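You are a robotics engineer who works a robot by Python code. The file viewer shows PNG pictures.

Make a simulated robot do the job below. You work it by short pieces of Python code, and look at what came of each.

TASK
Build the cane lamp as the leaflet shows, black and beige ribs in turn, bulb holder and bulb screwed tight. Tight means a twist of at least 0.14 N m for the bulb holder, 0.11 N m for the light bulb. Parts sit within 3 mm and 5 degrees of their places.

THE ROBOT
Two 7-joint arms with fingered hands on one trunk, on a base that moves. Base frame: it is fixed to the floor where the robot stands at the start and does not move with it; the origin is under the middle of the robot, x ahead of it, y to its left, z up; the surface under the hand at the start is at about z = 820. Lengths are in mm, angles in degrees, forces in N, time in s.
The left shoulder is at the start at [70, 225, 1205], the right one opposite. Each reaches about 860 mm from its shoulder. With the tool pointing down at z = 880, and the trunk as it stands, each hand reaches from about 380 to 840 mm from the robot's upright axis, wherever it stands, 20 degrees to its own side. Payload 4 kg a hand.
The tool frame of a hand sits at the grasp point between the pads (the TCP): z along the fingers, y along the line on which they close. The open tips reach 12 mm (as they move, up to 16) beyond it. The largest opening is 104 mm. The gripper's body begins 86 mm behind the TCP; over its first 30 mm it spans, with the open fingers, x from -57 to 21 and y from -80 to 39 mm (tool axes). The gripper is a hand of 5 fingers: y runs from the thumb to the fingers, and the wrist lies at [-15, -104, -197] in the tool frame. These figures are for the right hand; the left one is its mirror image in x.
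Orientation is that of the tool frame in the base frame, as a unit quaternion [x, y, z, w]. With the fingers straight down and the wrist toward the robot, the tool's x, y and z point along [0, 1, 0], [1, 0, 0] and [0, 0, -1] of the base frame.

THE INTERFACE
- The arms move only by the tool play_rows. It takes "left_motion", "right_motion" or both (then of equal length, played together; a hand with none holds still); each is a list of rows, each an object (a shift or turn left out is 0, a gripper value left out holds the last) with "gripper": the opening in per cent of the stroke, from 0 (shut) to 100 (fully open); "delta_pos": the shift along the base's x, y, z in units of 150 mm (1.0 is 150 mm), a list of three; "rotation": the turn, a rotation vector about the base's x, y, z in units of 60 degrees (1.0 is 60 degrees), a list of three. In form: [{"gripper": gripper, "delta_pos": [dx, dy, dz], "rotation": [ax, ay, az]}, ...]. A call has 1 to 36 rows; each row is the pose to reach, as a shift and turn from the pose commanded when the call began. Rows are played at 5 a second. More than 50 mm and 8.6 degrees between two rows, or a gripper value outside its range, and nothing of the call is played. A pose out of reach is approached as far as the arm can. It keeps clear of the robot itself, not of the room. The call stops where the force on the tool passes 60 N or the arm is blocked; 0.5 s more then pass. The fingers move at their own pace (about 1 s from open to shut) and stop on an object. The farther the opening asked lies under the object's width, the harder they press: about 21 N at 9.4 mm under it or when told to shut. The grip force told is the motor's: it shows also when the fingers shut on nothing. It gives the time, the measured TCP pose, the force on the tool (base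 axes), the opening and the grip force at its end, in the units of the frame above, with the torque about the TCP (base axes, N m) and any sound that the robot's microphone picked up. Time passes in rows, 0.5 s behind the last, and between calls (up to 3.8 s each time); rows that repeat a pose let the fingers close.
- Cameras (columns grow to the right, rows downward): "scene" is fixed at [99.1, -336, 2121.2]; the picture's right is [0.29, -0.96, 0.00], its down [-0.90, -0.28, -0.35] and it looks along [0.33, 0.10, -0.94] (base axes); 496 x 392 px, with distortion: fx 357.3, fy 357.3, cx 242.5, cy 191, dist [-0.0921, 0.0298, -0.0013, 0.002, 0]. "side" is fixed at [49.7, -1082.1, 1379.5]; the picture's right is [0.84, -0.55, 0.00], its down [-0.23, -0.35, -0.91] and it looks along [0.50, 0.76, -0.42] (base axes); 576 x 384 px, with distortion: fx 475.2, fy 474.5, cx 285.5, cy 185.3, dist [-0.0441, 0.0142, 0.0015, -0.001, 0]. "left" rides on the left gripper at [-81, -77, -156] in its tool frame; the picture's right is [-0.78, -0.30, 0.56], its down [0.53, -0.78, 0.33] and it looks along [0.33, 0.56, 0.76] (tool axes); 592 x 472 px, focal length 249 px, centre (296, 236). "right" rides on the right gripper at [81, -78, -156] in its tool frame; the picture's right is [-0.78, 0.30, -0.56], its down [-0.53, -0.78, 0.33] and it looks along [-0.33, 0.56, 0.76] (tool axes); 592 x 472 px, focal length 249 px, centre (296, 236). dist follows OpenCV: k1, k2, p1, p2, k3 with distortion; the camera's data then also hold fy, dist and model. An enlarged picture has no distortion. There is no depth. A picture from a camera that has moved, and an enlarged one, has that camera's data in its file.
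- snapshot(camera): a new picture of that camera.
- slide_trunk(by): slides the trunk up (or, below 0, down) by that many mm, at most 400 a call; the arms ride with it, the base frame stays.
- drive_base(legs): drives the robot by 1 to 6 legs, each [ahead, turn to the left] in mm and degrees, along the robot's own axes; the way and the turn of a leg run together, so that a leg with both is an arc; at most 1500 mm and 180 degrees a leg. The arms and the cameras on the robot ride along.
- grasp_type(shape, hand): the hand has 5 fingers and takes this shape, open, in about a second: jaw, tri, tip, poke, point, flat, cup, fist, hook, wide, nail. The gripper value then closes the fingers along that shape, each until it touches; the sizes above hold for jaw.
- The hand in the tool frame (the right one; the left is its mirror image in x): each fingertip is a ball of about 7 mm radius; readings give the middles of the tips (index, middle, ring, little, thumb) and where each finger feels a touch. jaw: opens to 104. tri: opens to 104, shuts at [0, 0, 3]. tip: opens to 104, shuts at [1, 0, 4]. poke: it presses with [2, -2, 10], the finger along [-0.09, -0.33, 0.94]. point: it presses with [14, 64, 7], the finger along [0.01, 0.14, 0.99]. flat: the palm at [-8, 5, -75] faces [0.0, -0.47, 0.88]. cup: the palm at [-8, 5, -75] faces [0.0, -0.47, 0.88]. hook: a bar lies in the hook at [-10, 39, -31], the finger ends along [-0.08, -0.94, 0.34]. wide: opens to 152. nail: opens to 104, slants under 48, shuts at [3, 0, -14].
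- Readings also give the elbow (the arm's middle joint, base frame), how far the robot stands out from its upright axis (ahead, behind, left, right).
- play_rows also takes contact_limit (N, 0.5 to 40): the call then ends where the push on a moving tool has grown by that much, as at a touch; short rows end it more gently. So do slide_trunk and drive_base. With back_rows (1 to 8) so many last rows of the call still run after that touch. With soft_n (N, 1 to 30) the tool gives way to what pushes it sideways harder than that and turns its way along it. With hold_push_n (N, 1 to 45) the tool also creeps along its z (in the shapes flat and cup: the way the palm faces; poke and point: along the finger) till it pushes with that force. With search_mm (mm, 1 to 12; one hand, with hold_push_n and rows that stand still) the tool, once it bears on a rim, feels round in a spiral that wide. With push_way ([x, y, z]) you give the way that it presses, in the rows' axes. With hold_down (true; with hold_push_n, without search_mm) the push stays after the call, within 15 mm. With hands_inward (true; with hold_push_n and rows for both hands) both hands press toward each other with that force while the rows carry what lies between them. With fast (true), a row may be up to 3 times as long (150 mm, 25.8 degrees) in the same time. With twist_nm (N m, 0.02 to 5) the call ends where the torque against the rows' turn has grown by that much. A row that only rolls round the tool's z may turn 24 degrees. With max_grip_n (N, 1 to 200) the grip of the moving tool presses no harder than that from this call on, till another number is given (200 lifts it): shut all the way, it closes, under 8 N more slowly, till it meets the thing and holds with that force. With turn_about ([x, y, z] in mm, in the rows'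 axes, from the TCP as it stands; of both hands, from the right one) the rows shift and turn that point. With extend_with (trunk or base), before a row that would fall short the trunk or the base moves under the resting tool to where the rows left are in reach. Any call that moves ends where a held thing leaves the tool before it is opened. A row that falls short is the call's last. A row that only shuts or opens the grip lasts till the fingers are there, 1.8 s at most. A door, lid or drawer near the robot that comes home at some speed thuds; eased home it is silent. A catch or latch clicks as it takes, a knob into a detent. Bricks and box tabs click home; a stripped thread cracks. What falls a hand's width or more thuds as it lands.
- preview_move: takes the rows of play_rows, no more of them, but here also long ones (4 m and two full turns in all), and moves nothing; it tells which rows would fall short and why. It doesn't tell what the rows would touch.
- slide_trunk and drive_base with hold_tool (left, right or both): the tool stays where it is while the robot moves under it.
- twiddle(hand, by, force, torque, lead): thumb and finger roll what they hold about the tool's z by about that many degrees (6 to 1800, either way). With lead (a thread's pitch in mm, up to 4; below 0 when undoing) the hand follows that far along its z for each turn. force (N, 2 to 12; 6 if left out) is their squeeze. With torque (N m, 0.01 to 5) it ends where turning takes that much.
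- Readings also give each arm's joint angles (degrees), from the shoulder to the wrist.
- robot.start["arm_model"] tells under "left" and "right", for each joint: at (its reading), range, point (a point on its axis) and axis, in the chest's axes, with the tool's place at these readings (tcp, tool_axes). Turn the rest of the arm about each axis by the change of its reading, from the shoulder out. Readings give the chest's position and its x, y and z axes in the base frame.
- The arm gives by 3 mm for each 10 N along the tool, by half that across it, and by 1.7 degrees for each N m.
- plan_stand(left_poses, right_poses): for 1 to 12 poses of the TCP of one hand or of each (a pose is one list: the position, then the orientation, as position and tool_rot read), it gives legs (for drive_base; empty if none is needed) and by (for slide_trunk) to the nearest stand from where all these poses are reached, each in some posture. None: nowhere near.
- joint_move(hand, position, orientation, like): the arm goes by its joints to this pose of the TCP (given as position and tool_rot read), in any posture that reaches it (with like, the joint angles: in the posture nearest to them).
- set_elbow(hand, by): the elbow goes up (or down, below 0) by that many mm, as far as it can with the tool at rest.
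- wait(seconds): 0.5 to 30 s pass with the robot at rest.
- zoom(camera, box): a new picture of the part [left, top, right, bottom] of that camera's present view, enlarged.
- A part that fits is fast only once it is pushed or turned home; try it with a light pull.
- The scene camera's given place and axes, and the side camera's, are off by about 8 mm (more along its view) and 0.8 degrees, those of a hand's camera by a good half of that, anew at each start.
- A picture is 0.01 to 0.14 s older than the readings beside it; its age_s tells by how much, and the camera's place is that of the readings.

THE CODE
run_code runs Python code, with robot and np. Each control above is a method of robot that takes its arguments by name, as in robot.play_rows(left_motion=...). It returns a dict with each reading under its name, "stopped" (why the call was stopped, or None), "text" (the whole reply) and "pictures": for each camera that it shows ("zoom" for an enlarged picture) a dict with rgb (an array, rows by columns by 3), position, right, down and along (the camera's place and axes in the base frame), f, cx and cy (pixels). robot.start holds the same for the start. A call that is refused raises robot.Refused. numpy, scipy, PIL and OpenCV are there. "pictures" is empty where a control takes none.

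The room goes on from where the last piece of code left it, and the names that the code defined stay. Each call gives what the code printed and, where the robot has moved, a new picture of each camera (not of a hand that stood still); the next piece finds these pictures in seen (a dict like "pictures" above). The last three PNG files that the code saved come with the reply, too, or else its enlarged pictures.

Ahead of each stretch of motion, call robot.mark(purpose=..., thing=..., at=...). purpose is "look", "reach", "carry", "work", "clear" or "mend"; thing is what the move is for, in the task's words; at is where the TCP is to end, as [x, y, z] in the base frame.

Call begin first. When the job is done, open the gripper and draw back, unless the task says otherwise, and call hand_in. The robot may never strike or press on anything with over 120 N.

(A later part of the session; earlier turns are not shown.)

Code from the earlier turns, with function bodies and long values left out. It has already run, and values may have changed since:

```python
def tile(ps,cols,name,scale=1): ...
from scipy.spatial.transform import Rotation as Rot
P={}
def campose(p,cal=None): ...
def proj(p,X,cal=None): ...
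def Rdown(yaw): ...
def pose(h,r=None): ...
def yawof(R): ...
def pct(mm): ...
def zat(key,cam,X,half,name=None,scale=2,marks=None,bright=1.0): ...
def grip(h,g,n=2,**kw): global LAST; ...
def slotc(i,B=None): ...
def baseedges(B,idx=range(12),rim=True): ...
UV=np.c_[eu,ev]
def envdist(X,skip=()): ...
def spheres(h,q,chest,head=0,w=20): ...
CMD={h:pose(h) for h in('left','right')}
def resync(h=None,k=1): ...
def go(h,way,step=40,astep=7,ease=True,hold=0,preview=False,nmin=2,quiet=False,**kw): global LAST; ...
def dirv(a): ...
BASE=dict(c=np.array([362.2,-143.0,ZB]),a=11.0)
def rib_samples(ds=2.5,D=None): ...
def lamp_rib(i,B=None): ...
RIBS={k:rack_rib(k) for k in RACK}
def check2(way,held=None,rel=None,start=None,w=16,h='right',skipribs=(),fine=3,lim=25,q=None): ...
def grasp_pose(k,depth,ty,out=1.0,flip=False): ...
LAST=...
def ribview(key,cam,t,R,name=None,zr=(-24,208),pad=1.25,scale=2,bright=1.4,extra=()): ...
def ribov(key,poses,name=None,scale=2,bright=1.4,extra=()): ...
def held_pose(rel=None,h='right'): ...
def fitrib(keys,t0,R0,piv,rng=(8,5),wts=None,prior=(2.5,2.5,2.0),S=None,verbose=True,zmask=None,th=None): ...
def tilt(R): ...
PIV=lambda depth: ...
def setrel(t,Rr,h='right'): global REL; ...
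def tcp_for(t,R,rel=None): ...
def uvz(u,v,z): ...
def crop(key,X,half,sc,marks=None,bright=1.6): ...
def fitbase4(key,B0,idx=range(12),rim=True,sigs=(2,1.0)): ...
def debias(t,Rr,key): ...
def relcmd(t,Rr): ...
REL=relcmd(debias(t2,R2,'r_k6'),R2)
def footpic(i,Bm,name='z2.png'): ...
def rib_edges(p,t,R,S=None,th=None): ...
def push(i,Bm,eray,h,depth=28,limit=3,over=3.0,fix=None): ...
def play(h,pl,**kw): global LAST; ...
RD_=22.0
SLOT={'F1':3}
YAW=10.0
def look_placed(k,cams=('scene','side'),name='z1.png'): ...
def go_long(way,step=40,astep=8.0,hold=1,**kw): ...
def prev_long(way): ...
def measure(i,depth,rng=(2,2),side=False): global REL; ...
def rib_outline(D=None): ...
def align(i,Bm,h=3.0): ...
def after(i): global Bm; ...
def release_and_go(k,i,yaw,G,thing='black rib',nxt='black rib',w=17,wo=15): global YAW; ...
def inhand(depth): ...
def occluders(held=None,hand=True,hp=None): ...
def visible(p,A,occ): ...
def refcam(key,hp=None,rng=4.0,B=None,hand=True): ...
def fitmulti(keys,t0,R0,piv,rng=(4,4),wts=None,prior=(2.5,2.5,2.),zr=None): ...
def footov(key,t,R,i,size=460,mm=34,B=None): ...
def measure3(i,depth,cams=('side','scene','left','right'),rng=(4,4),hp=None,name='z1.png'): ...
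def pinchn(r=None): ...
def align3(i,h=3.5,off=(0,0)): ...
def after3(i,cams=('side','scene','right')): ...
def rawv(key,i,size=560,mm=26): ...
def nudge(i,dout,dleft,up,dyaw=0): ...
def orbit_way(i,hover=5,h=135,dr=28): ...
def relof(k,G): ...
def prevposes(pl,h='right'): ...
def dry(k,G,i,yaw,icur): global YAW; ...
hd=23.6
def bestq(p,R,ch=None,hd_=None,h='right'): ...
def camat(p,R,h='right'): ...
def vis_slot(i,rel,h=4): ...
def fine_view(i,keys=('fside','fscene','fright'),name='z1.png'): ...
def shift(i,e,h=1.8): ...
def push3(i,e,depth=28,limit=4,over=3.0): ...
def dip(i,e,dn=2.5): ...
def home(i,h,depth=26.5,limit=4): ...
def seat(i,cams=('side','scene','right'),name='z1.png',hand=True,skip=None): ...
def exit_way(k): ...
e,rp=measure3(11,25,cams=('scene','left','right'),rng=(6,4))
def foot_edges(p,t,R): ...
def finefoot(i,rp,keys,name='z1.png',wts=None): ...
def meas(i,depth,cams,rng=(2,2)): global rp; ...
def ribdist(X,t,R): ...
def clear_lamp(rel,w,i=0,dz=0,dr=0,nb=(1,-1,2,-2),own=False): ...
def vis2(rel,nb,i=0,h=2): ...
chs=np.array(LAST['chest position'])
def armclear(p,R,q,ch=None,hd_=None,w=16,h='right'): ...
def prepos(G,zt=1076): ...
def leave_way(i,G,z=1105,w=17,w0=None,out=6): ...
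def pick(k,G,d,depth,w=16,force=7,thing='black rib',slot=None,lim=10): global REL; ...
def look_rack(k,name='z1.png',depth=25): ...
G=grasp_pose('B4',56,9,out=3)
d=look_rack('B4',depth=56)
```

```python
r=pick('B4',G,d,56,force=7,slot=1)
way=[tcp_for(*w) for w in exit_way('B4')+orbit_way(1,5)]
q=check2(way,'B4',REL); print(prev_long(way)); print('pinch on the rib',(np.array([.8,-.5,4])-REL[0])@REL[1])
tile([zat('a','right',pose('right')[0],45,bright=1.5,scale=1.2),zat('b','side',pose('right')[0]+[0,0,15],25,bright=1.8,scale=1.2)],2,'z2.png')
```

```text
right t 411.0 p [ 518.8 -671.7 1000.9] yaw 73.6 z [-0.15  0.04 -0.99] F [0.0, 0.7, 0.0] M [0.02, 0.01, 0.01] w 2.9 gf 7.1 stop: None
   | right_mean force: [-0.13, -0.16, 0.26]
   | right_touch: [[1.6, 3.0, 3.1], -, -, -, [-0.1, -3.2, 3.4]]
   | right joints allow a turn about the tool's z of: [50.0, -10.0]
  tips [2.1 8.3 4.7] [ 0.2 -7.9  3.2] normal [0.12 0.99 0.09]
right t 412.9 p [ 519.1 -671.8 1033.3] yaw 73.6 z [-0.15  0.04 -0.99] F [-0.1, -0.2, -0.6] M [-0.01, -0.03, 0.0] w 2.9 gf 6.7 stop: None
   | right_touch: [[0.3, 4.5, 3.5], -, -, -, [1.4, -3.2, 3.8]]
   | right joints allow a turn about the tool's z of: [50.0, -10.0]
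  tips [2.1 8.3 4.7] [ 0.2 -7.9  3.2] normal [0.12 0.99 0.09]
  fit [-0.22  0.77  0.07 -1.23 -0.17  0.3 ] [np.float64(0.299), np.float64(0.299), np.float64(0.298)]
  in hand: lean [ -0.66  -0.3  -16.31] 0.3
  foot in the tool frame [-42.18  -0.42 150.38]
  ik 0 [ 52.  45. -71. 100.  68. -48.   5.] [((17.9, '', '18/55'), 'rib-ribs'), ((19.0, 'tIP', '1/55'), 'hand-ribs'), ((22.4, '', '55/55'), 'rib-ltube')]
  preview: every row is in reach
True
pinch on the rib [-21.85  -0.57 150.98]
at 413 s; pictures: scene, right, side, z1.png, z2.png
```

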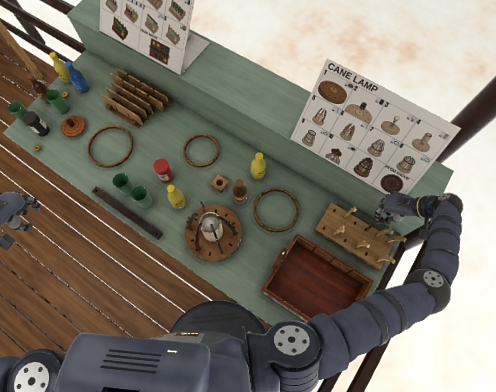

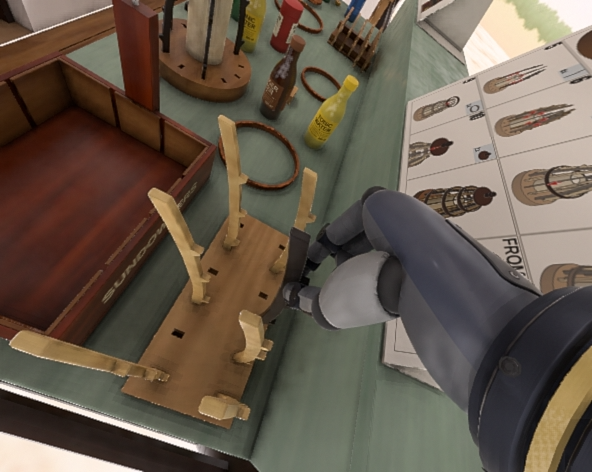

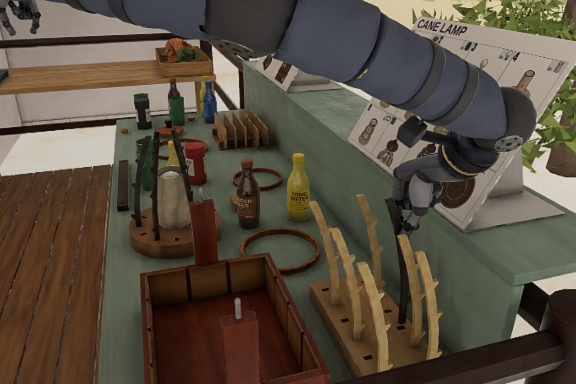

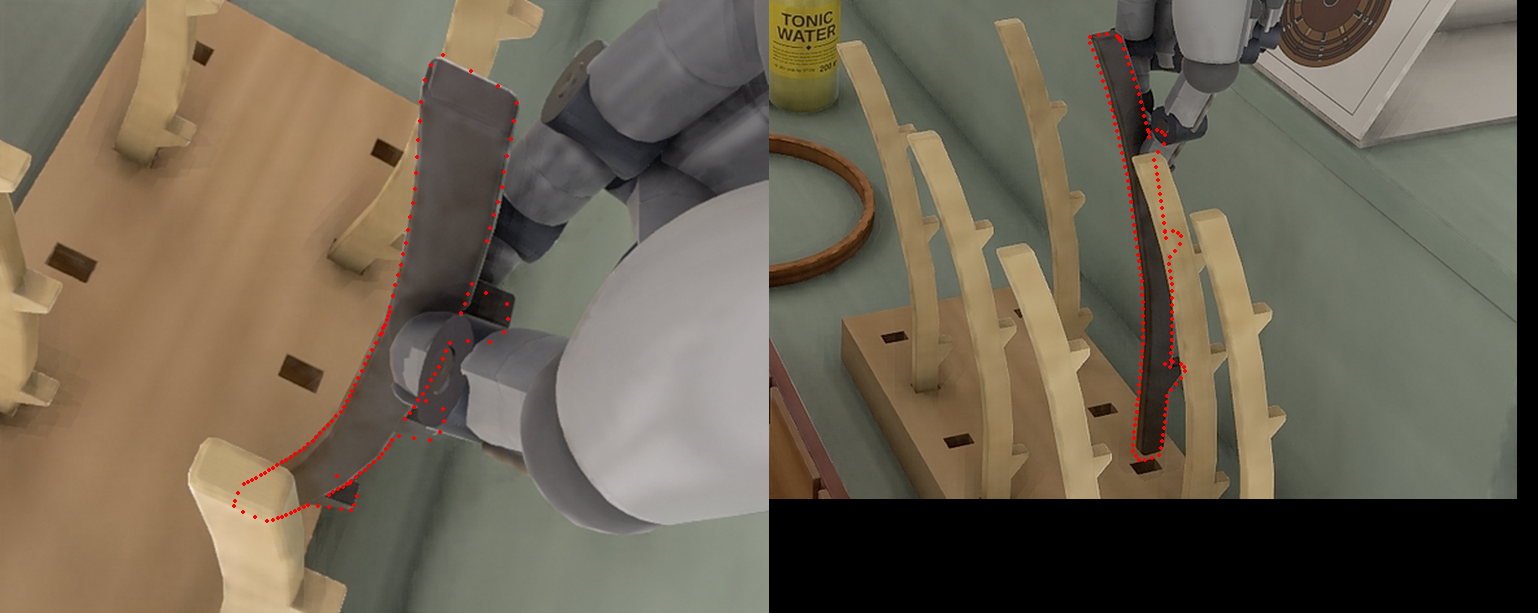

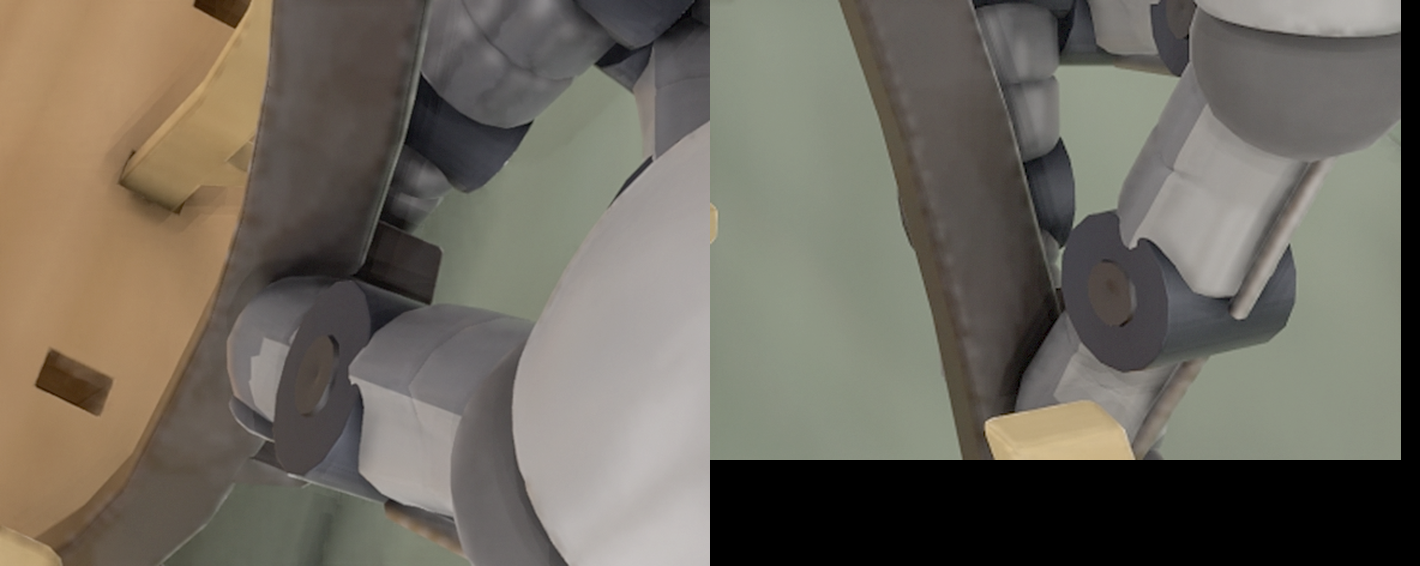

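```python
r=go_long(way); print(r['right_joint angles']); pinchn()
e=meas(1,56,('scene','right'),rng=(5,4))
tile([zat('a'+c,c,slotc(1)+[0,0,10],30,bright=1.6,scale=1.1,marks=[baseedges(BASE,[0,1,2],False)[0]]) for c in('side','left')],2,'z3.png')
```

```text
right t 417.5 p [ 419.6 -162.1 1035. ] yaw 70.7 z [-0.14  0.05 -0.99] F [-0.6, 0.5, -0.3] M [0.0, 0.02, 0.01] w 2.9 gf 7.2 stop: None
   | right_touch: [[0.9, 3.8, 3.8], -, -, -, [0.6, -3.2, 2.4]]
   | right joints allow a turn about the tool's z of: [170.0, -160.0]
[54.7, 45.4, -76.8, 98.8, 68.9, -43.7, 5.7]
  tips [2.1 8.3 4.7] [ 0.8 -8.1  3.5] normal [0.08 0.99 0.07]
   scene shift [-0.18  0.1 ] 0.45 83
   right shift [-0.39 -0.85] 0.44 71
  fit [-2.19  0.71  4.93 -0.06  1.04  0.12] [0.305, 0.304, 0.304]
  foot (out,left,up) [-2.68 -3.23  5.08] lean [ -1.07  -2.24 -14.32] az wanted -19.0
     fscene slot shift [0 0] 80     fright slot shift [0 0] 80
  fine [ 0.19 -0.24  0.3 ] foot (out,left,up) [-2.47 -3.44  6.08]
at 417 s; pictures: scene, right, side, z2.png, z1.png, z3.png
```

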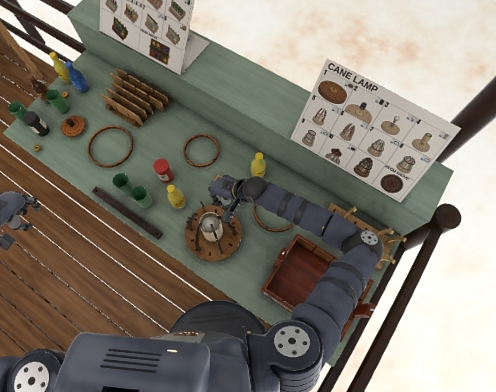

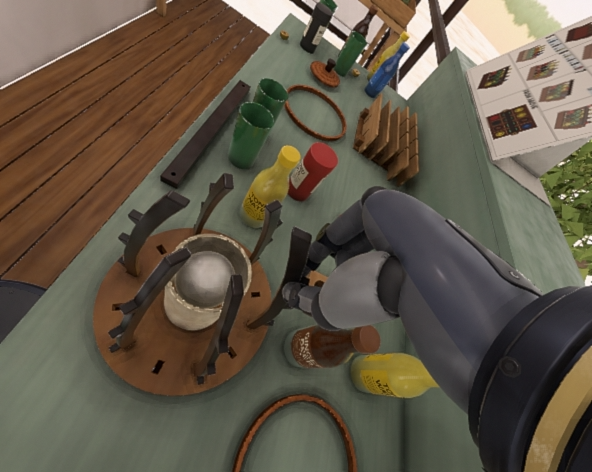

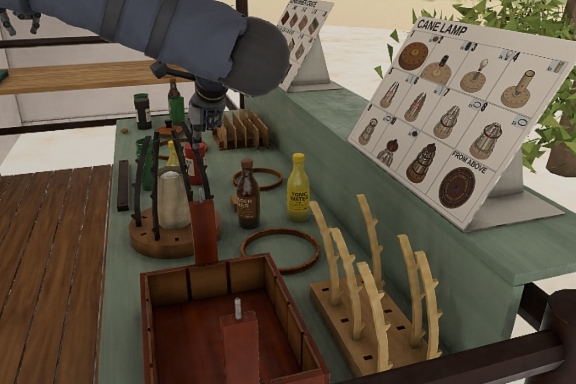

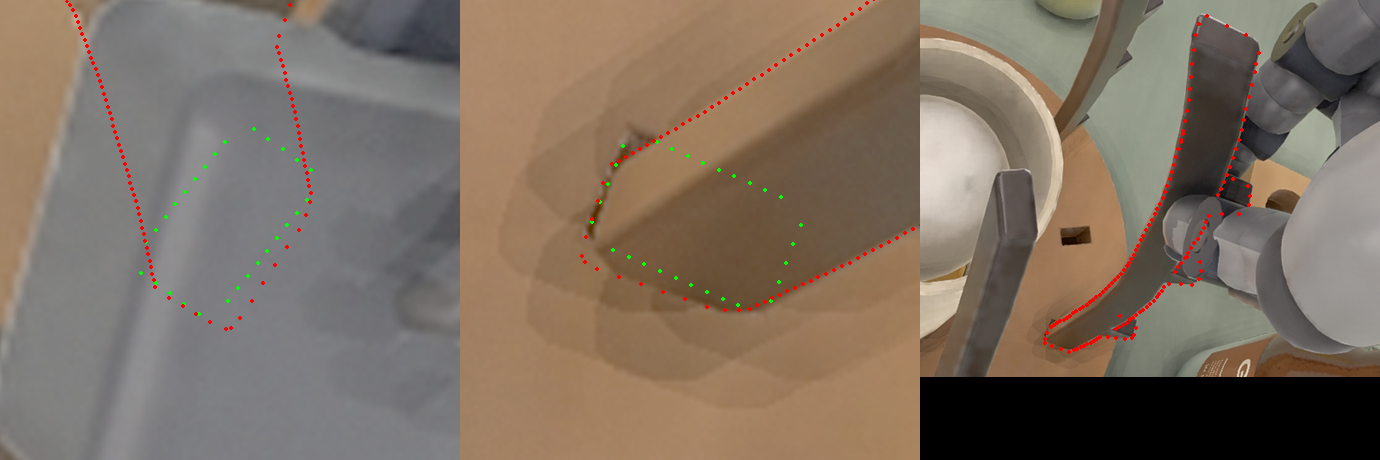

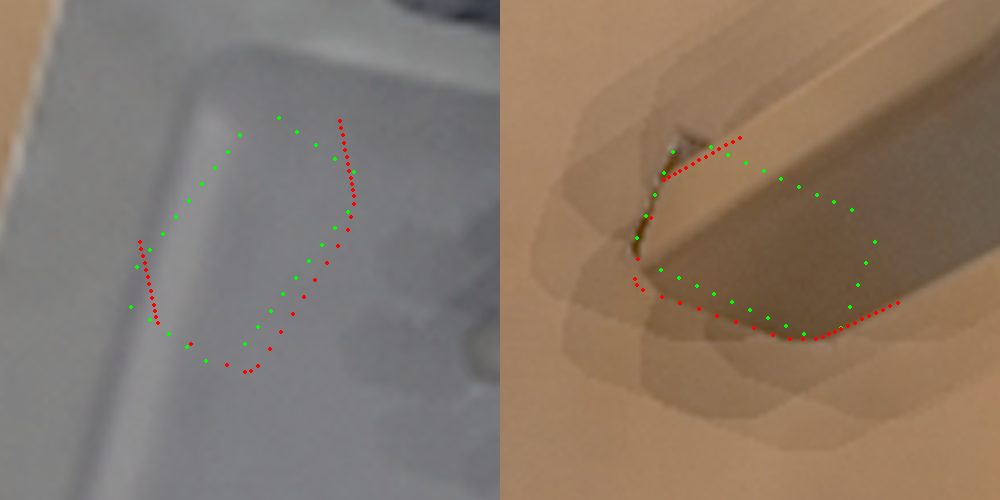

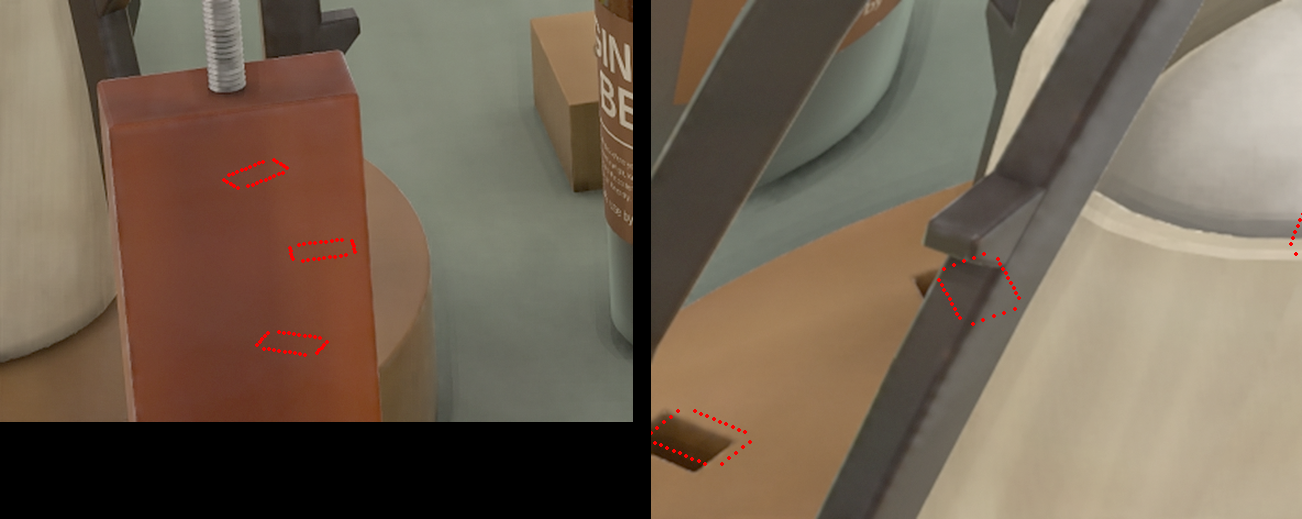

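```python
def measure3(i,depth,cams=('side','scene','left','right'),whole=('side','right'),rng=(4,4),hp=None,name='z1.png'):
    hp=hp or held_pose(); ts,Rs=lamp_rib(i); keys=[]; wts=[]; fk_=[]; sh={'side':np.array([.1,-.34]),'scene':np.array([-.2,.05])}
    for c in cams:
        k='f'+c; zat(k,c,ts+[0,0,10],{'side':30,'scene':24,'left':40,'right':60}[c]); x,s,n=refcam(k,hp,rng=1.5 if c in sh else 7 if c=='left' else 4); print('  ',c,x.round(1),round(s,2),n,end=';'); keys.append(k); wts.append(1); fk_.append(k); sh[c]=x
    for c in whole:
        k2='w'+c; ribview(k2,c,*hp,pad=1.25); keys.append(k2); wts.append(.6)
        if c!='right': s=P[k2]['f']/np.linalg.norm(campose(P[k2])[1]-BASE['c']); P[k2]['cx']+=sh[c][0]*s; P[k2]['cy']+=sh[c][1]*s
    t,Rr=fitmulti(keys,*hp,PIV(depth),rng=rng,wts=wts); setrel(t,Rr); e=(t-RD_*Rr[:,2]-ts)@Rs
    print('  foot (out,left,up)',e.round(2),'lean',tilt(Rr),'az wanted %.1f'%tilt(Rs)[2])
    tile([footov(k,t,Rr,i) for k in fk_]+[ribov(k,[(t,Rr)],None,.8,1.5)[:460,:460] for k in keys if k[0]=='w'],3,name); return e,(t,Rr)
def meas(i,depth,cams,rng=(2,2),whole=('side','right')):
    global rp
    e,rp=measure3(i,depth,cams=cams,rng=rng,whole=whole,name='z2.png'); e=finefoot(i,rp,['f'+c for c in cams])
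    if 'right' in cams:
        ts,Rs=lamp_rib(i); c=(campose(P['fright'])[1]-ts)@Rs; print('  along the sight',(e[:2]-c[:2]/c[2]*e[2]).round(2),'sight slope',(c[:2]/c[2]).round(2))
    return e
e=meas(1,56,('right',))
```

```text
right [-0.4 -0.9] 0.48 62;  fit [-0.09 -0.01  0.63 -0.11 -0.17  0.27] [0.369, 0.369, 0.369]
  foot (out,left,up) [-2.73 -3.4   5.37] lean [ -1.09  -2.33 -13.69] az wanted -19.0
     fright slot shift [0 0] 80
  fine [ 0.16 -0.2   0.42] foot (out,left,up) [-2.56 -3.57  6.49]
  along the sight [-1.08 -2.1 ] sight slope [-0.23 -0.23]
at 417 s; pictures: z2.png, z1.png
```

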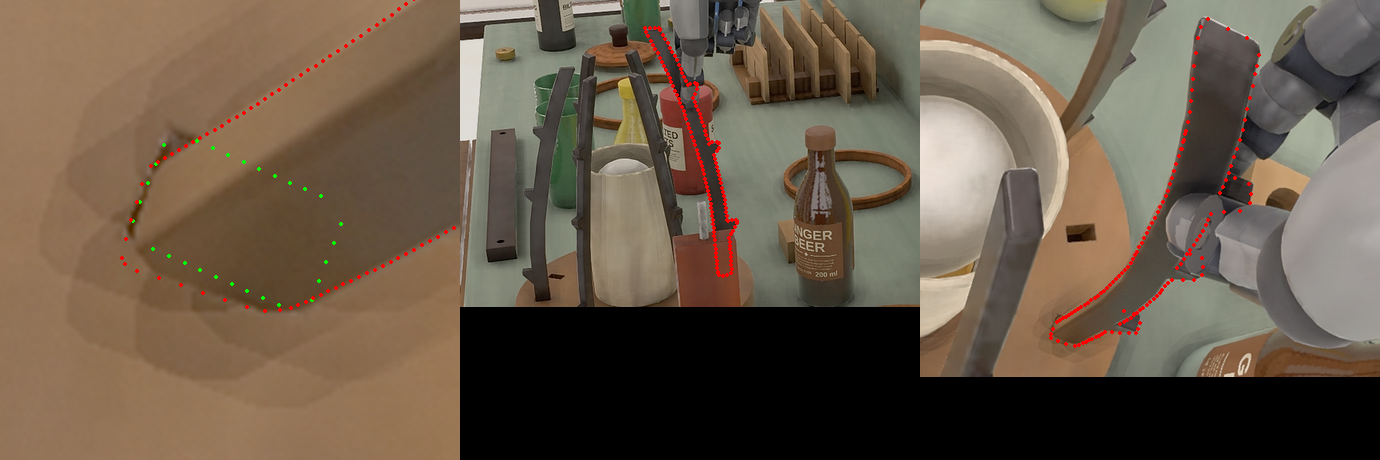

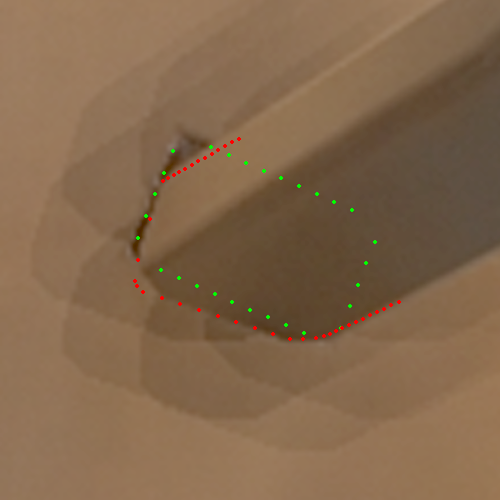

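```python
r=align3(1,2.0); pinchn()
e=meas(1,56,('right',))
```

```text
right t 418.6 p [ 419.5 -164.3 1031.3] yaw 65.8 z [-0.1   0.09 -0.99] F [1.3, -0.4, -0.3] M [-0.02, -0.01, -0.02] w 2.9 gf 6.9 stop: None
   | right_touch: [[-0.2, 3.5, 4.2], -, -, -, [1.5, -3.0, 3.3]]
   | right joints allow a turn about the tool's z of: [160.0, -170.0]
  tips [2.1 8.3 4.7] [ 0.8 -8.1  3.5] normal [0.08 0.99 0.07]
   right [ 1.1 -0.3] 0.48 27;  fit [-0.31  0.36  0.51 -0.81 -0.49 -0.25] [0.383, 0.383, 0.383]
  foot (out,left,up) [-0.88 -1.07  1.56] lean [ -0.29  -0.32 -18.12] az wanted -19.0
     fright slot shift [ 0.1 -0. ] 78
  fine [-0.86 -0.59 -0.23] foot (out,left,up) [-1.74 -1.65  2.03]
  along the sight [-1.21 -1.16] sight slope [-0.26 -0.24]
at 419 s; pictures: scene, right, side, z2.png, z1.png
```

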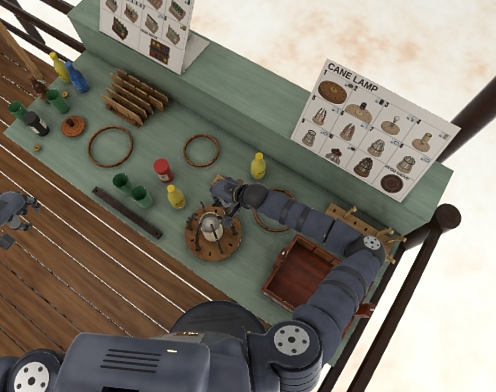

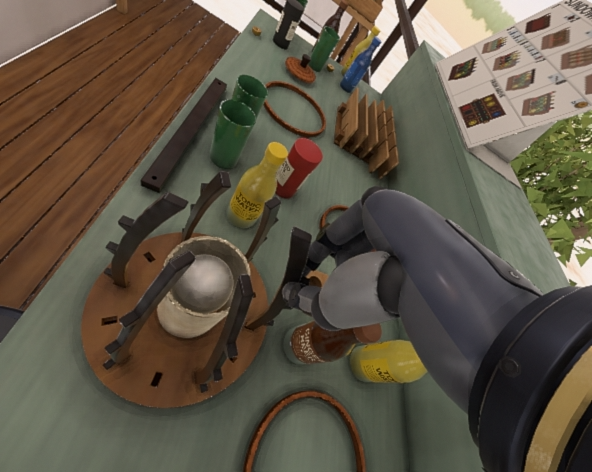

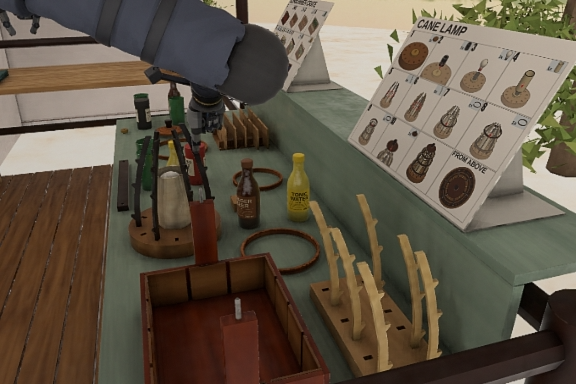

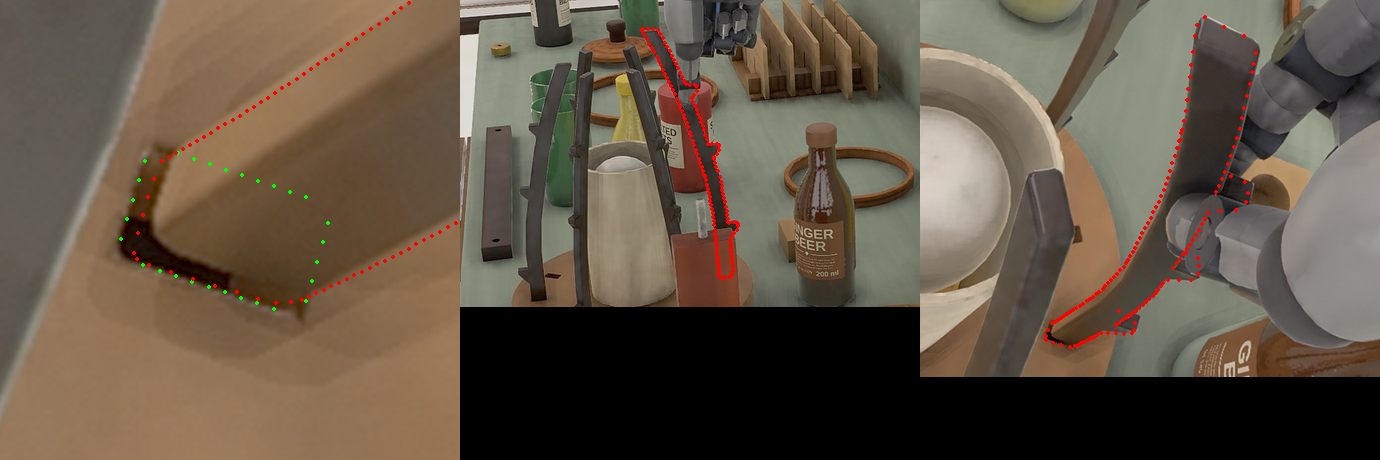

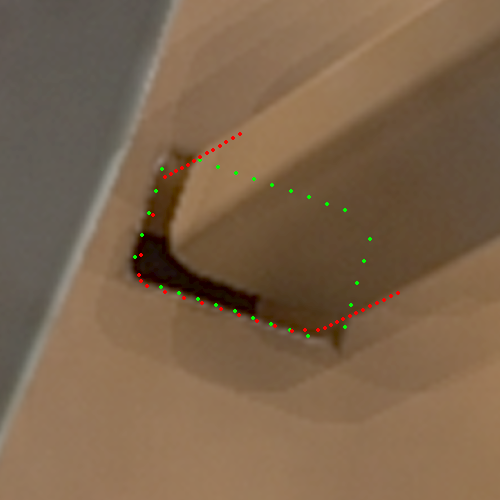

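```python
robot.mark(purpose='work',thing='black rib',at=tcp_for(*lamp_rib(1))[0].tolist())
r,dd=push3(1,(0,-.25,2.2),depth=25,limit=3.5); x=seat(1,cams=('side','right'))
```

```text
right t 421.9 p [ 419.6 -163.7 1006.6] yaw 65.7 z [-0.1   0.09 -0.99] F [0.7, -0.2, 0.2] M [-0.01, 0.02, 0.02] w 2.8 gf 6.9 stop: stopped in row 13 (right hand): the force on the tool changed by as much as was asked; the commanded pose now lies on the row's line, as far along as the tool got
   | right_touch: [[2.1, 3.2, 3.7], -, -, -, [1.0, -2.9, 3.1]]
   | right joints allow a turn about the tool's z of: [110.0, -170.0]
   | stopped in row 13 (right hand): the force on the tool changed by as much as was asked; the commanded pose now lies on the row's line, as far along as the tool got
  foot is about 22.4 mm into the slot
  slot 1 off (out,left,up) [-1.18 -0.22  2.05] lean [ -0.08   0.95 -19.  ]
at 422 s; pictures: scene, right, side, z1.png
```

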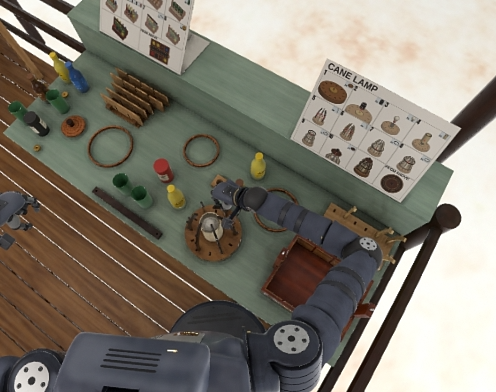

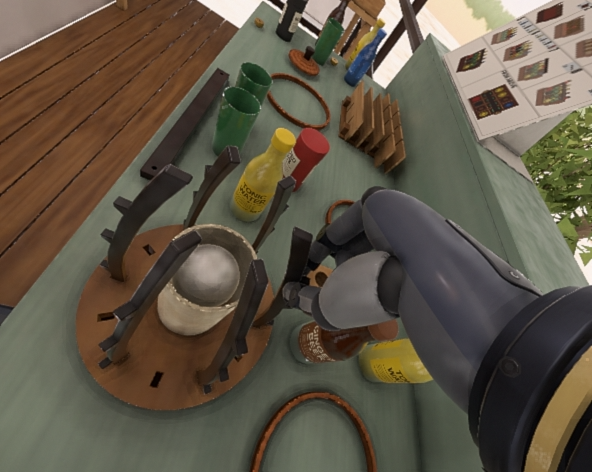

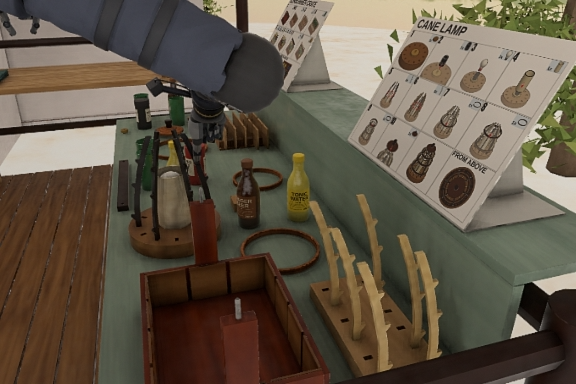

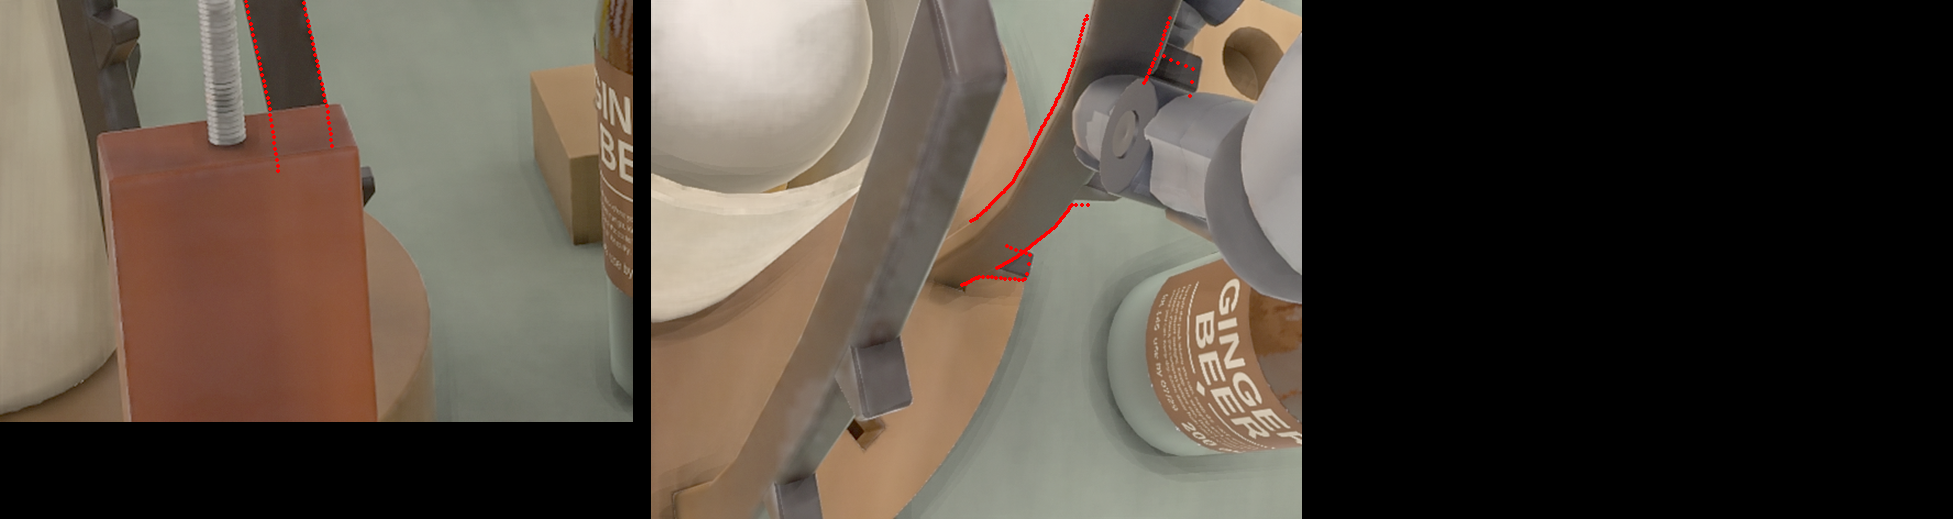

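```python
RIBS['B4']=lamp_rib(1); SLOT['B4']=1
def los(cc,i,ribs,spher=None,h=1):
    ts,Rs=lamp_rib(i); A=np.array([ts+Rs@[a,b,h] for a in np.linspace(-7,7,6) for b in np.linspace(-4,4,3)]); ok=np.ones(len(A),bool)
    for a,x in enumerate(A):
        d=(cc-x)/np.linalg.norm(cc-x); L=x+d*np.arange(8,330,1.5)[:,None]
        for j in ribs:
            t,Rr=lamp_rib(j); Y=(L-t)@Rr; m=(np.abs(Y[:,1])<3.3)&(Y[:,2]<212)
            if m.any() and ribdist(L[m],t,Rr).min()<.3: ok[a]=False
        rr=np.linalg.norm(L[:,:2]-BASE['c'][:2],axis=1)
        if ((rr<37)&(L[:,2]<978)).any(): ok[a]=False
        D=envdist(L,('table','ltube'))
        if min(v.min() for v in D.values())<-1: ok[a]=False
        if spher is not None:
            Y=spher[0]-x; s=Y@d
            if (np.sqrt(np.maximum((Y*Y).sum(1)-s*s,0))<spher[1]).any(): ok[a]=False
    return round(float(ok.mean()),2)
blk=[1,3,5,7,9,11]; cl=campose(camat(*pose('left'),'left'))[1]
for i in(0,2,4,6,8,10):
    print('slot',i,'side',los(campose(P['0side'])[1],i,blk),los(campose(P['0side'])[1],i,[j for j in range(12) if j!=i]),'left',los(cl,i,blk),los(cl,i,[j for j in range(12) if j!=i]))
    for ty in(0,3,6,10,14,18,22):
        rel=relof('B2',grasp_pose('B2',56,ty,out=3)); rel=(rel[0],rel[1]); ts,Rs=lamp_rib(i)
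        # the pinch as it tends to settle: rib rolled 2.5 and turned 5 degrees
        D=Rot.from_euler('xz',[-2.5,5],degrees=True).as_matrix(); pv=np.array([-22.5,0,152.4]); rel2=(rel[0]+rel[1]@(pv-D@pv),rel[1]@D); out=[]
        for rl in(rel,rel2):
            p,R=tcp_for(ts+[0,0,24],Rs,rel=rl); b=bestq(p,R)
            if b is None: out.append(None); continue
            X,rr,n=spheres('right',b[2],chs,hd,3); cc=campose(camat(p,R))[1]
            out.append((b[0],'R',los(cc,i,blk),los(cc,i,blk+[(i+2)%12]),'sc',los(campose(P['0scene'])[1],i,blk,(X,rr)),clear_lamp(rl,3,dz=1.5)[:2],clear_lamp(rl,9,dz=1.5)[0]))
        print('    ',ty,out)
```

```text
slot 0 side 0.0 0.0 left 1.0 0.11
     0 [(55.6, 'R', 1.0, 0.0, 'sc', 0.83, (1.4, 'idip'), -0.1), (53.3, 'R', 1.0, 0.0, 'sc', 0.83, (-0.0, 'tIP'), -1.8)]
     3 [(58.3, 'R', 0.78, 0.39, 'sc', 0.83, (1.9, 'idip'), 0.5), (55.8, 'R', 1.0, 0.06, 'sc', 0.83, (0.6, 'tIP'), -1.1)]
     6 [(58.9, 'R', 0.44, 0.44, 'sc', 0.83, (2.4, 'idip'), 1.1), (58.5, 'R', 0.67, 0.39, 'sc', 0.83, (1.2, 'tIP'), -0.4)]
     10 [(57.5, 'R', 0.0, 0.0, 'sc', 0.83, (3.2, 'idip'), 1.9), (59.8, 'R', 0.17, 0.17, 'sc', 0.83, (2.0, 'tIP'), 0.6)]
     14 [(55.5, 'R', 0.06, 0.06, 'sc', 0.83, (3.9, 'idip'), 2.7), (58.0, 'R', 0.0, 0.0, 'sc', 0.83, (2.9, 'tIP'), 1.5)]
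     18 [(53.2, 'R', 0.5, 0.5, 'sc', 0.83, (4.6, 'idip'), 3.4), (55.1, 'R', 0.28, 0.28, 'sc', 0.83, (3.8, 'tIP'), 2.5)]
     22 [(49.8, 'R', 0.94, 0.94, 'sc', 0.83, (5.3, 'idip'), 4.2), (52.0, 'R', 0.72, 0.72, 'sc', 0.83, (4.6, 'tIP'), 3.4)]
slot 2 side 0.0 0.0 left 0.0 0.0
     0 [(28.6, 'R', 1.0, 0.0, 'sc', 0.0, (1.4, 'idip'), -0.1), (27.2, 'R', 1.0, 0.0, 'sc', 0.0, (-0.0, 'tIP'), -1.8)]
     3 [(29.0, 'R', 0.78, 0.39, 'sc', 0.0, (1.9, 'idip'), 0.5), (27.4, 'R', 1.0, 0.06, 'sc', 0.0, (0.6, 'tIP'), -1.1)]
     6 [(29.6, 'R', 0.44, 0.44, 'sc', 0.0, (2.4, 'idip'), 1.1), (27.7, 'R', 0.67, 0.39, 'sc', 0.0, (1.2, 'tIP'), -0.4)]
     10 [(30.5, 'R', 0.0, 0.0, 'sc', 0.0, (3.2, 'idip'), 1.9), (28.4, 'R', 0.17, 0.17, 'sc', 0.0, (2.0, 'tIP'), 0.6)]
     14 [(31.6, 'R', 0.06, 0.06, 'sc', 0.0, (3.9, 'idip'), 2.7), (29.3, 'R', 0.0, 0.0, 'sc', 0.0, (2.9, 'tIP'), 1.5)]
     18 [(32.9, 'R', 0.5, 0.5, 'sc', 0.11, (4.6, 'idip'), 3.4), (30.4, 'R', 0.28, 0.28, 'sc', 0.0, (3.8, 'tIP'), 2.5)]
     22 [(34.4, 'R', 0.94, 0.94, 'sc', 0.0, (5.3, 'idip'), 4.2), (31.7, 'R', 0.72, 0.72, 'sc', 0.0, (4.6, 'tIP'), 3.4)]
slot 4 side 1.0 1.0 left 1.0 0.33
     0 [(20.2, 'R', 1.0, 0.0, 'sc', 0.0, (1.4, 'idip'), -0.1), (16.4, 'R', 1.0, 0.0, 'sc', 0.0, (-0.0, 'tIP'), -1.8)]
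     3 [(20.6, 'R', 0.78, 0.39, 'sc', 0.0, (1.9, 'idip'), 0.5), (15.2, 'R', 1.0, 0.06, 'sc', 0.0, (0.6, 'tIP'), -1.1)]
     6 [(18.7, 'R', 0.44, 0.44, 'sc', 0.0, (2.4, 'idip'), 1.1), (15.4, 'R', 0.67, 0.39, 'sc', 0.67, (1.2, 'tIP'), -0.4)]
     10 [(20.3, 'R', 0.0, 0.0, 'sc', 0.0, (3.2, 'idip'), 1.9), (19.0, 'R', 0.17, 0.17, 'sc', 0.17, (2.0, 'tIP'), 0.6)]
     14 [(20.9, 'R', 0.06, 0.06, 'sc', 0.0, (3.9, 'idip'), 2.7), (21.5, 'R', 0.0, 0.0, 'sc', 0.0, (2.9, 'tIP'), 1.5)]
     18 [(19.4, 'R', 0.5, 0.5, 'sc', 0.0, (4.6, 'idip'), 3.4), (20.8, 'R', 0.28, 0.28, 'sc', 0.0, (3.8, 'tIP'), 2.5)]
     22 [(18.2, 'R', 0.94, 0.94, 'sc', 0.0, (5.3, 'idip'), 4.2), (19.6, 'R', 0.72, 0.72, 'sc', 0.0, (4.6, 'tIP'), 3.4)]
slot 6 side 1.0 1.0 left 1.0 1.0
     0 [(3.0, 'R', 1.0, 0.0, 'sc', 1.0, (1.4, 'idip'), -0.1), (5.6, 'R', 1.0, 0.0, 'sc', 0.94, (-0.0, 'tIP'), -1.8)]
     3 [(6.3, 'R', 0.78, 0.39, 'sc', 1.0, (1.9, 'idip'), 0.5), (8.6, 'R', 1.0, 0.06, 'sc', 0.94, (0.6, 'tIP'), -1.1)]
     6 [(9.7, 'R', 0.44, 0.44, 'sc', 1.0, (2.4, 'idip'), 1.1), (11.8, 'R', 0.67, 0.39, 'sc', 0.89, (1.2, 'tIP'), -0.4)]
     10 [(14.3, 'R', 0.0, 0.0, 'sc', 0.72, (3.2, 'idip'), 1.9), (15.8, 'R', 0.17, 0.17, 'sc', 0.39, (2.0, 'tIP'), 0.6)]
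     14 [(18.8, 'R', 0.06, 0.06, 'sc', 0.06, (3.9, 'idip'), 2.7), (18.5, 'R', 0.0, 0.0, 'sc', 0.28, (2.9, 'tIP'), 1.5)]
     18 [(19.1, 'R', 0.5, 0.5, 'sc', 0.22, (4.6, 'idip'), 3.4), (17.3, 'R', 0.28, 0.28, 'sc', 0.06, (3.8, 'tIP'), 2.5)]
     22 [(17.9, 'R', 0.94, 0.94, 'sc', 0.0, (5.3, 'idip'), 4.2), (16.1, 'R', 0.72, 0.72, 'sc', 0.11, (4.6, 'tIP'), 3.4)]
slot 8 side 0.94 0.33 left 1.0 1.0
     0 [(22.0, 'R', 1.0, 0.0, 'sc', 1.0, (1.4, 'idip'), -0.1), (21.5, 'R', 1.0, 0.0, 'sc', 1.0, (-0.0, 'tIP'), -1.8)]
     3 [(20.5, 'R', 0.78, 0.39, 'sc', 1.0, (1.9, 'idip'), 0.5), (19.9, 'R', 1.0, 0.06, 'sc', 1.0, (0.6, 'tIP'), -1.1)]
     6 [(18.9, 'R', 0.44, 0.44, 'sc', 1.0, (2.4, 'idip'), 1.1), (18.3, 'R', 0.67, 0.39, 'sc', 1.0, (1.2, 'tIP'), -0.4)]
     10 [(16.8, 'R', 0.0, 0.0, 'sc', 1.0, (3.2, 'idip'), 1.9), (16.0, 'R', 0.17, 0.17, 'sc', 1.0, (2.0, 'tIP'), 0.6)]
     14 [(14.6, 'R', 0.06, 0.06, 'sc', 1.0, (3.9, 'idip'), 2.7), (13.6, 'R', 0.0, 0.0, 'sc', 1.0, (2.9, 'tIP'), 1.5)]
     18 [(12.4, 'R', 0.5, 0.5, 'sc', 1.0, (4.6, 'idip'), 3.4), (11.1, 'R', 0.28, 0.28, 'sc', 1.0, (3.8, 'tIP'), 2.5)]
     22 [(10.0, 'R', 0.94, 0.94, 'sc', 1.0, (5.3, 'idip'), 4.2), (8.5, 'R', 0.72, 0.72, 'sc', 1.0, (4.6, 'tIP'), 3.4)]
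slot 10 side 0.0 0.0 left 1.0 1.0
     0 [(37.6, 'R', 1.0, 0.0, 'sc', 0.67, (1.4, 'idip'), -0.1), (39.0, 'R', 1.0, 0.0, 'sc', 0.67, (-0.0, 'tIP'), -1.8)]
     3 [(34.9, 'R', 0.78, 0.39, 'sc', 0.67, (1.9, 'idip'), 0.5), (36.7, 'R', 1.0, 0.06, 'sc', 0.67, (0.6, 'tIP'), -1.1)]
     6 [(32.5, 'R', 0.44, 0.44, 'sc', 0.67, (2.4, 'idip'), 1.1), (34.0, 'R', 0.67, 0.39, 'sc', 0.67, (1.2, 'tIP'), -0.4)]
     10 [(28.9, 'R', 0.0, 0.0, 'sc', 0.67, (3.2, 'idip'), 1.9), (30.4, 'R', 0.17, 0.17, 'sc', 0.67, (2.0, 'tIP'), 0.6)]
     14 [(24.4, 'R', 0.06, 0.06, 'sc', 0.67, (3.9, 'idip'), 2.7), (25.9, 'R', 0.0, 0.0, 'sc', 0.67, (2.9, 'tIP'), 1.5)]
     18 [(19.3, 'R', 0.5, 0.5, 'sc', 0.67, (4.6, 'idip'), 3.4), (20.6, 'R', 0.28, 0.28, 'sc', 0.67, (3.8, 'tIP'), 2.5)]
     22 [None, None]
at 422 s; pictures: none, as the robot has not moved
```

```python
chs=np.array(LAST['chest position']); print(chs)
for k in('B2','B5','B6'):
    for ty in(4,8,11,14):
        G_=grasp_pose(k,56,ty,out=3); print(k,ty,[(dz,(lambda b:(b[0],int(b[2][3])) if b else None)(bestq(*G_,ch=chs+[0,0,dz]))) for dz in(0,-40,-80,-120,-160)])
pl_,Rl=pose('left')
for dz in(0,-80,-120):
    c=camat(pl_+[0,0,dz],Rl,'left'); print(dz,[(i,proj(c,slotc(i)).round().tolist()) for i in(6,8,10,0)])
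```

```text
[ -94.5 -266.7 1420.1]
B2 4 [(0, (46.6, 55)), (-40, (45.1, 61)), (-80, (44.4, 65)), (-120, (43.3, 68)), (-160, (41.4, 70))]
B2 8 [(0, (43.6, 48)), (-40, (42.8, 55)), (-80, (41.3, 60)), (-120, (39.4, 63)), (-160, (37.2, 65))]
B2 11 [(0, (40.0, 43)), (-40, (39.2, 50)), (-80, (37.9, 55)), (-120, (36.1, 59)), (-160, (34.5, 62))]
B2 14 [(0, (34.1, 36)), (-40, (36.7, 45)), (-80, (36.0, 51)), (-120, (34.6, 55)), (-160, (32.7, 57))]
B5 4 [(0, (32.0, 34)), (-40, (35.7, 43)), (-80, (34.6, 49)), (-120, (33.0, 53)), (-160, (30.9, 55))]
B5 8 [(0, (19.1, 21)), (-40, (31.4, 34)), (-80, (30.9, 41)), (-120, (29.6, 46)), (-160, (27.7, 49))]
B5 11 [(0, None), (-40, (23.3, 25)), (-80, (27.7, 35)), (-120, (26.8, 41)), (-160, (25.2, 44))]
B5 14 [(0, None), (-40, None), (-80, (23.2, 26)), (-120, (22.4, 34)), (-160, (21.1, 38))]
B6 4 [(0, None), (-40, (27.7, 30)), (-80, (30.0, 38)), (-120, (28.8, 43)), (-160, (27.0, 46))]
B6 8 [(0, None), (-40, None), (-80, (24.7, 28)), (-120, (24.3, 35)), (-160, (22.8, 38))]
B6 11 [(0, None), (-40, None), (-80, (10.9, 13)), (-120, (19.9, 26)), (-160, (19.0, 32))]
B6 14 [(0, None), (-40, None), (-80, None), (-120, None), (-160, (13.7, 22))]
0 [(6, [623.0, 157.0]), (8, [554.0, 173.0]), (10, [512.0, 151.0]), (0, [527.0, 115.0])]
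-80 [(6, [649.0, 123.0]), (8, [566.0, 146.0]), (10, [517.0, 123.0]), (0, [534.0, 83.0])]
-120 [(6, [666.0, 101.0]), (8, [574.0, 129.0]), (10, [520.0, 106.0]), (0, [538.0, 64.0])]
at 422 s; pictures: none, as the robot has not moved
```

```python
G=grasp_pose('B2',56,10,out=3); r=dry('B2',G,6,71,1)
```

```text
ik 0 [ 31.  61. -32.  45. 110. -78. -84.] [((5.0, 'itip', '1/45'), 'hand-ribs')]
  ik 0 [  86.    0. -121.   94.   87.  -97. -158.] [((-0.1, 'idip', '140/140'), 'hand-ribs'), ((8.9, '', '140/140'), 'rib-ribs'), ((16.2, '', '140/140'), 'rib-ltube')]
  preview: every row is in reach
at 422 s; pictures: scene, side
```

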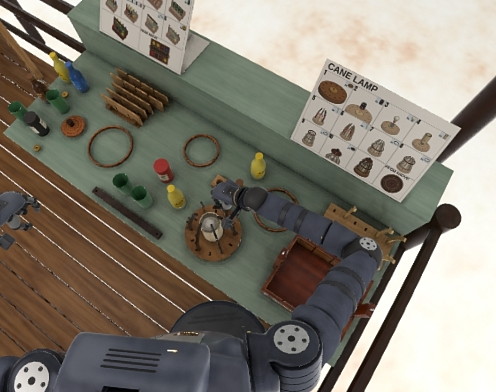

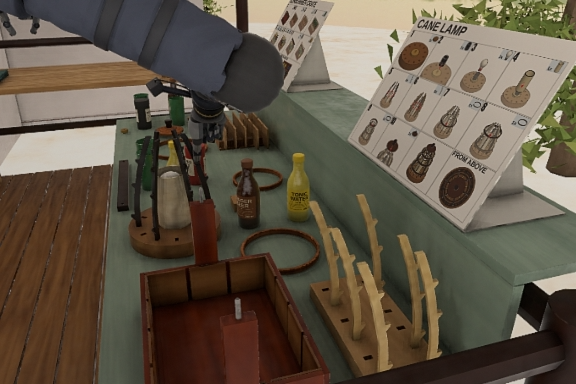

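```python
def release_and_go(k,i,yaw,G,thing='beige rib',nxt='beige rib',w=16,wo=10):
    global YAW
    RIBS[k]=lamp_rib(i); SLOT[k]=i; YAW=yaw+((yawof(CMD['right'][1])-yaw+180)%360-180); way=leave_way(i,G,w=w,w0=wo)
    check2(way,lim=15)
    if not prev_long(way): return None
    robot.mark(purpose='clear',thing=thing,at=way[1][0].tolist()); r=grip('right',pct(wo),1); pinchn()
    robot.mark(purpose='reach',thing=nxt,at=G[0].tolist()); r=go_long(way,hold=0); print(r['right_joint angles']); return r
r=release_and_go('B4',1,71,G,thing='black rib')
look_placed('B4',name='z2.png'); d=look_rack('B2',depth=56)
```

```text
ik 0 [ 35.  69. -37.  54. 115. -80. -76.] [((1.7, 'itip', '1/39'), 'hand-ribs')]
  preview: every row is in reach
right t 423.0 p [ 419.4 -163.7 1006.1] yaw 65.7 z [-0.1   0.09 -0.99] F [0.1, 0.4, 0.0] M [-0.01, 0.01, -0.03] w 9.5 gf 0.2 stop: None
   | right_mean force: [0.12, 0.17, 0.5]
   | right joints allow a turn about the tool's z of: [110.0, -170.0]
  tips [ 1.4 12.4  4.2] [  0.  -13.3   2.3] normal [0.05 1.   0.07]
right t 426.5 p [ 548.2 -589.3 1075.5] yaw 73.1 z [-0.16  0.05 -0.99] F [-0.7, -0.1, -0.4] M [-0.01, -0.03, 0.0] w 15.8 gf 0.0 stop: None
   | right joints allow a turn about the tool's z of: [230.0, -30.0]
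[47.7, 73.4, -61.2, 54.8, 127.8, -73.3, -79.5]
B4 foot off [-0.1  0.2  0.3] lean [ -0.41  -0.16 -18.7 ] 0.43
  B2 pinch place off (out,left,up) [-1.1 -1.7  0.4] 0.28
at 426 s; pictures: scene, right, side, z2.png, z1.png
```

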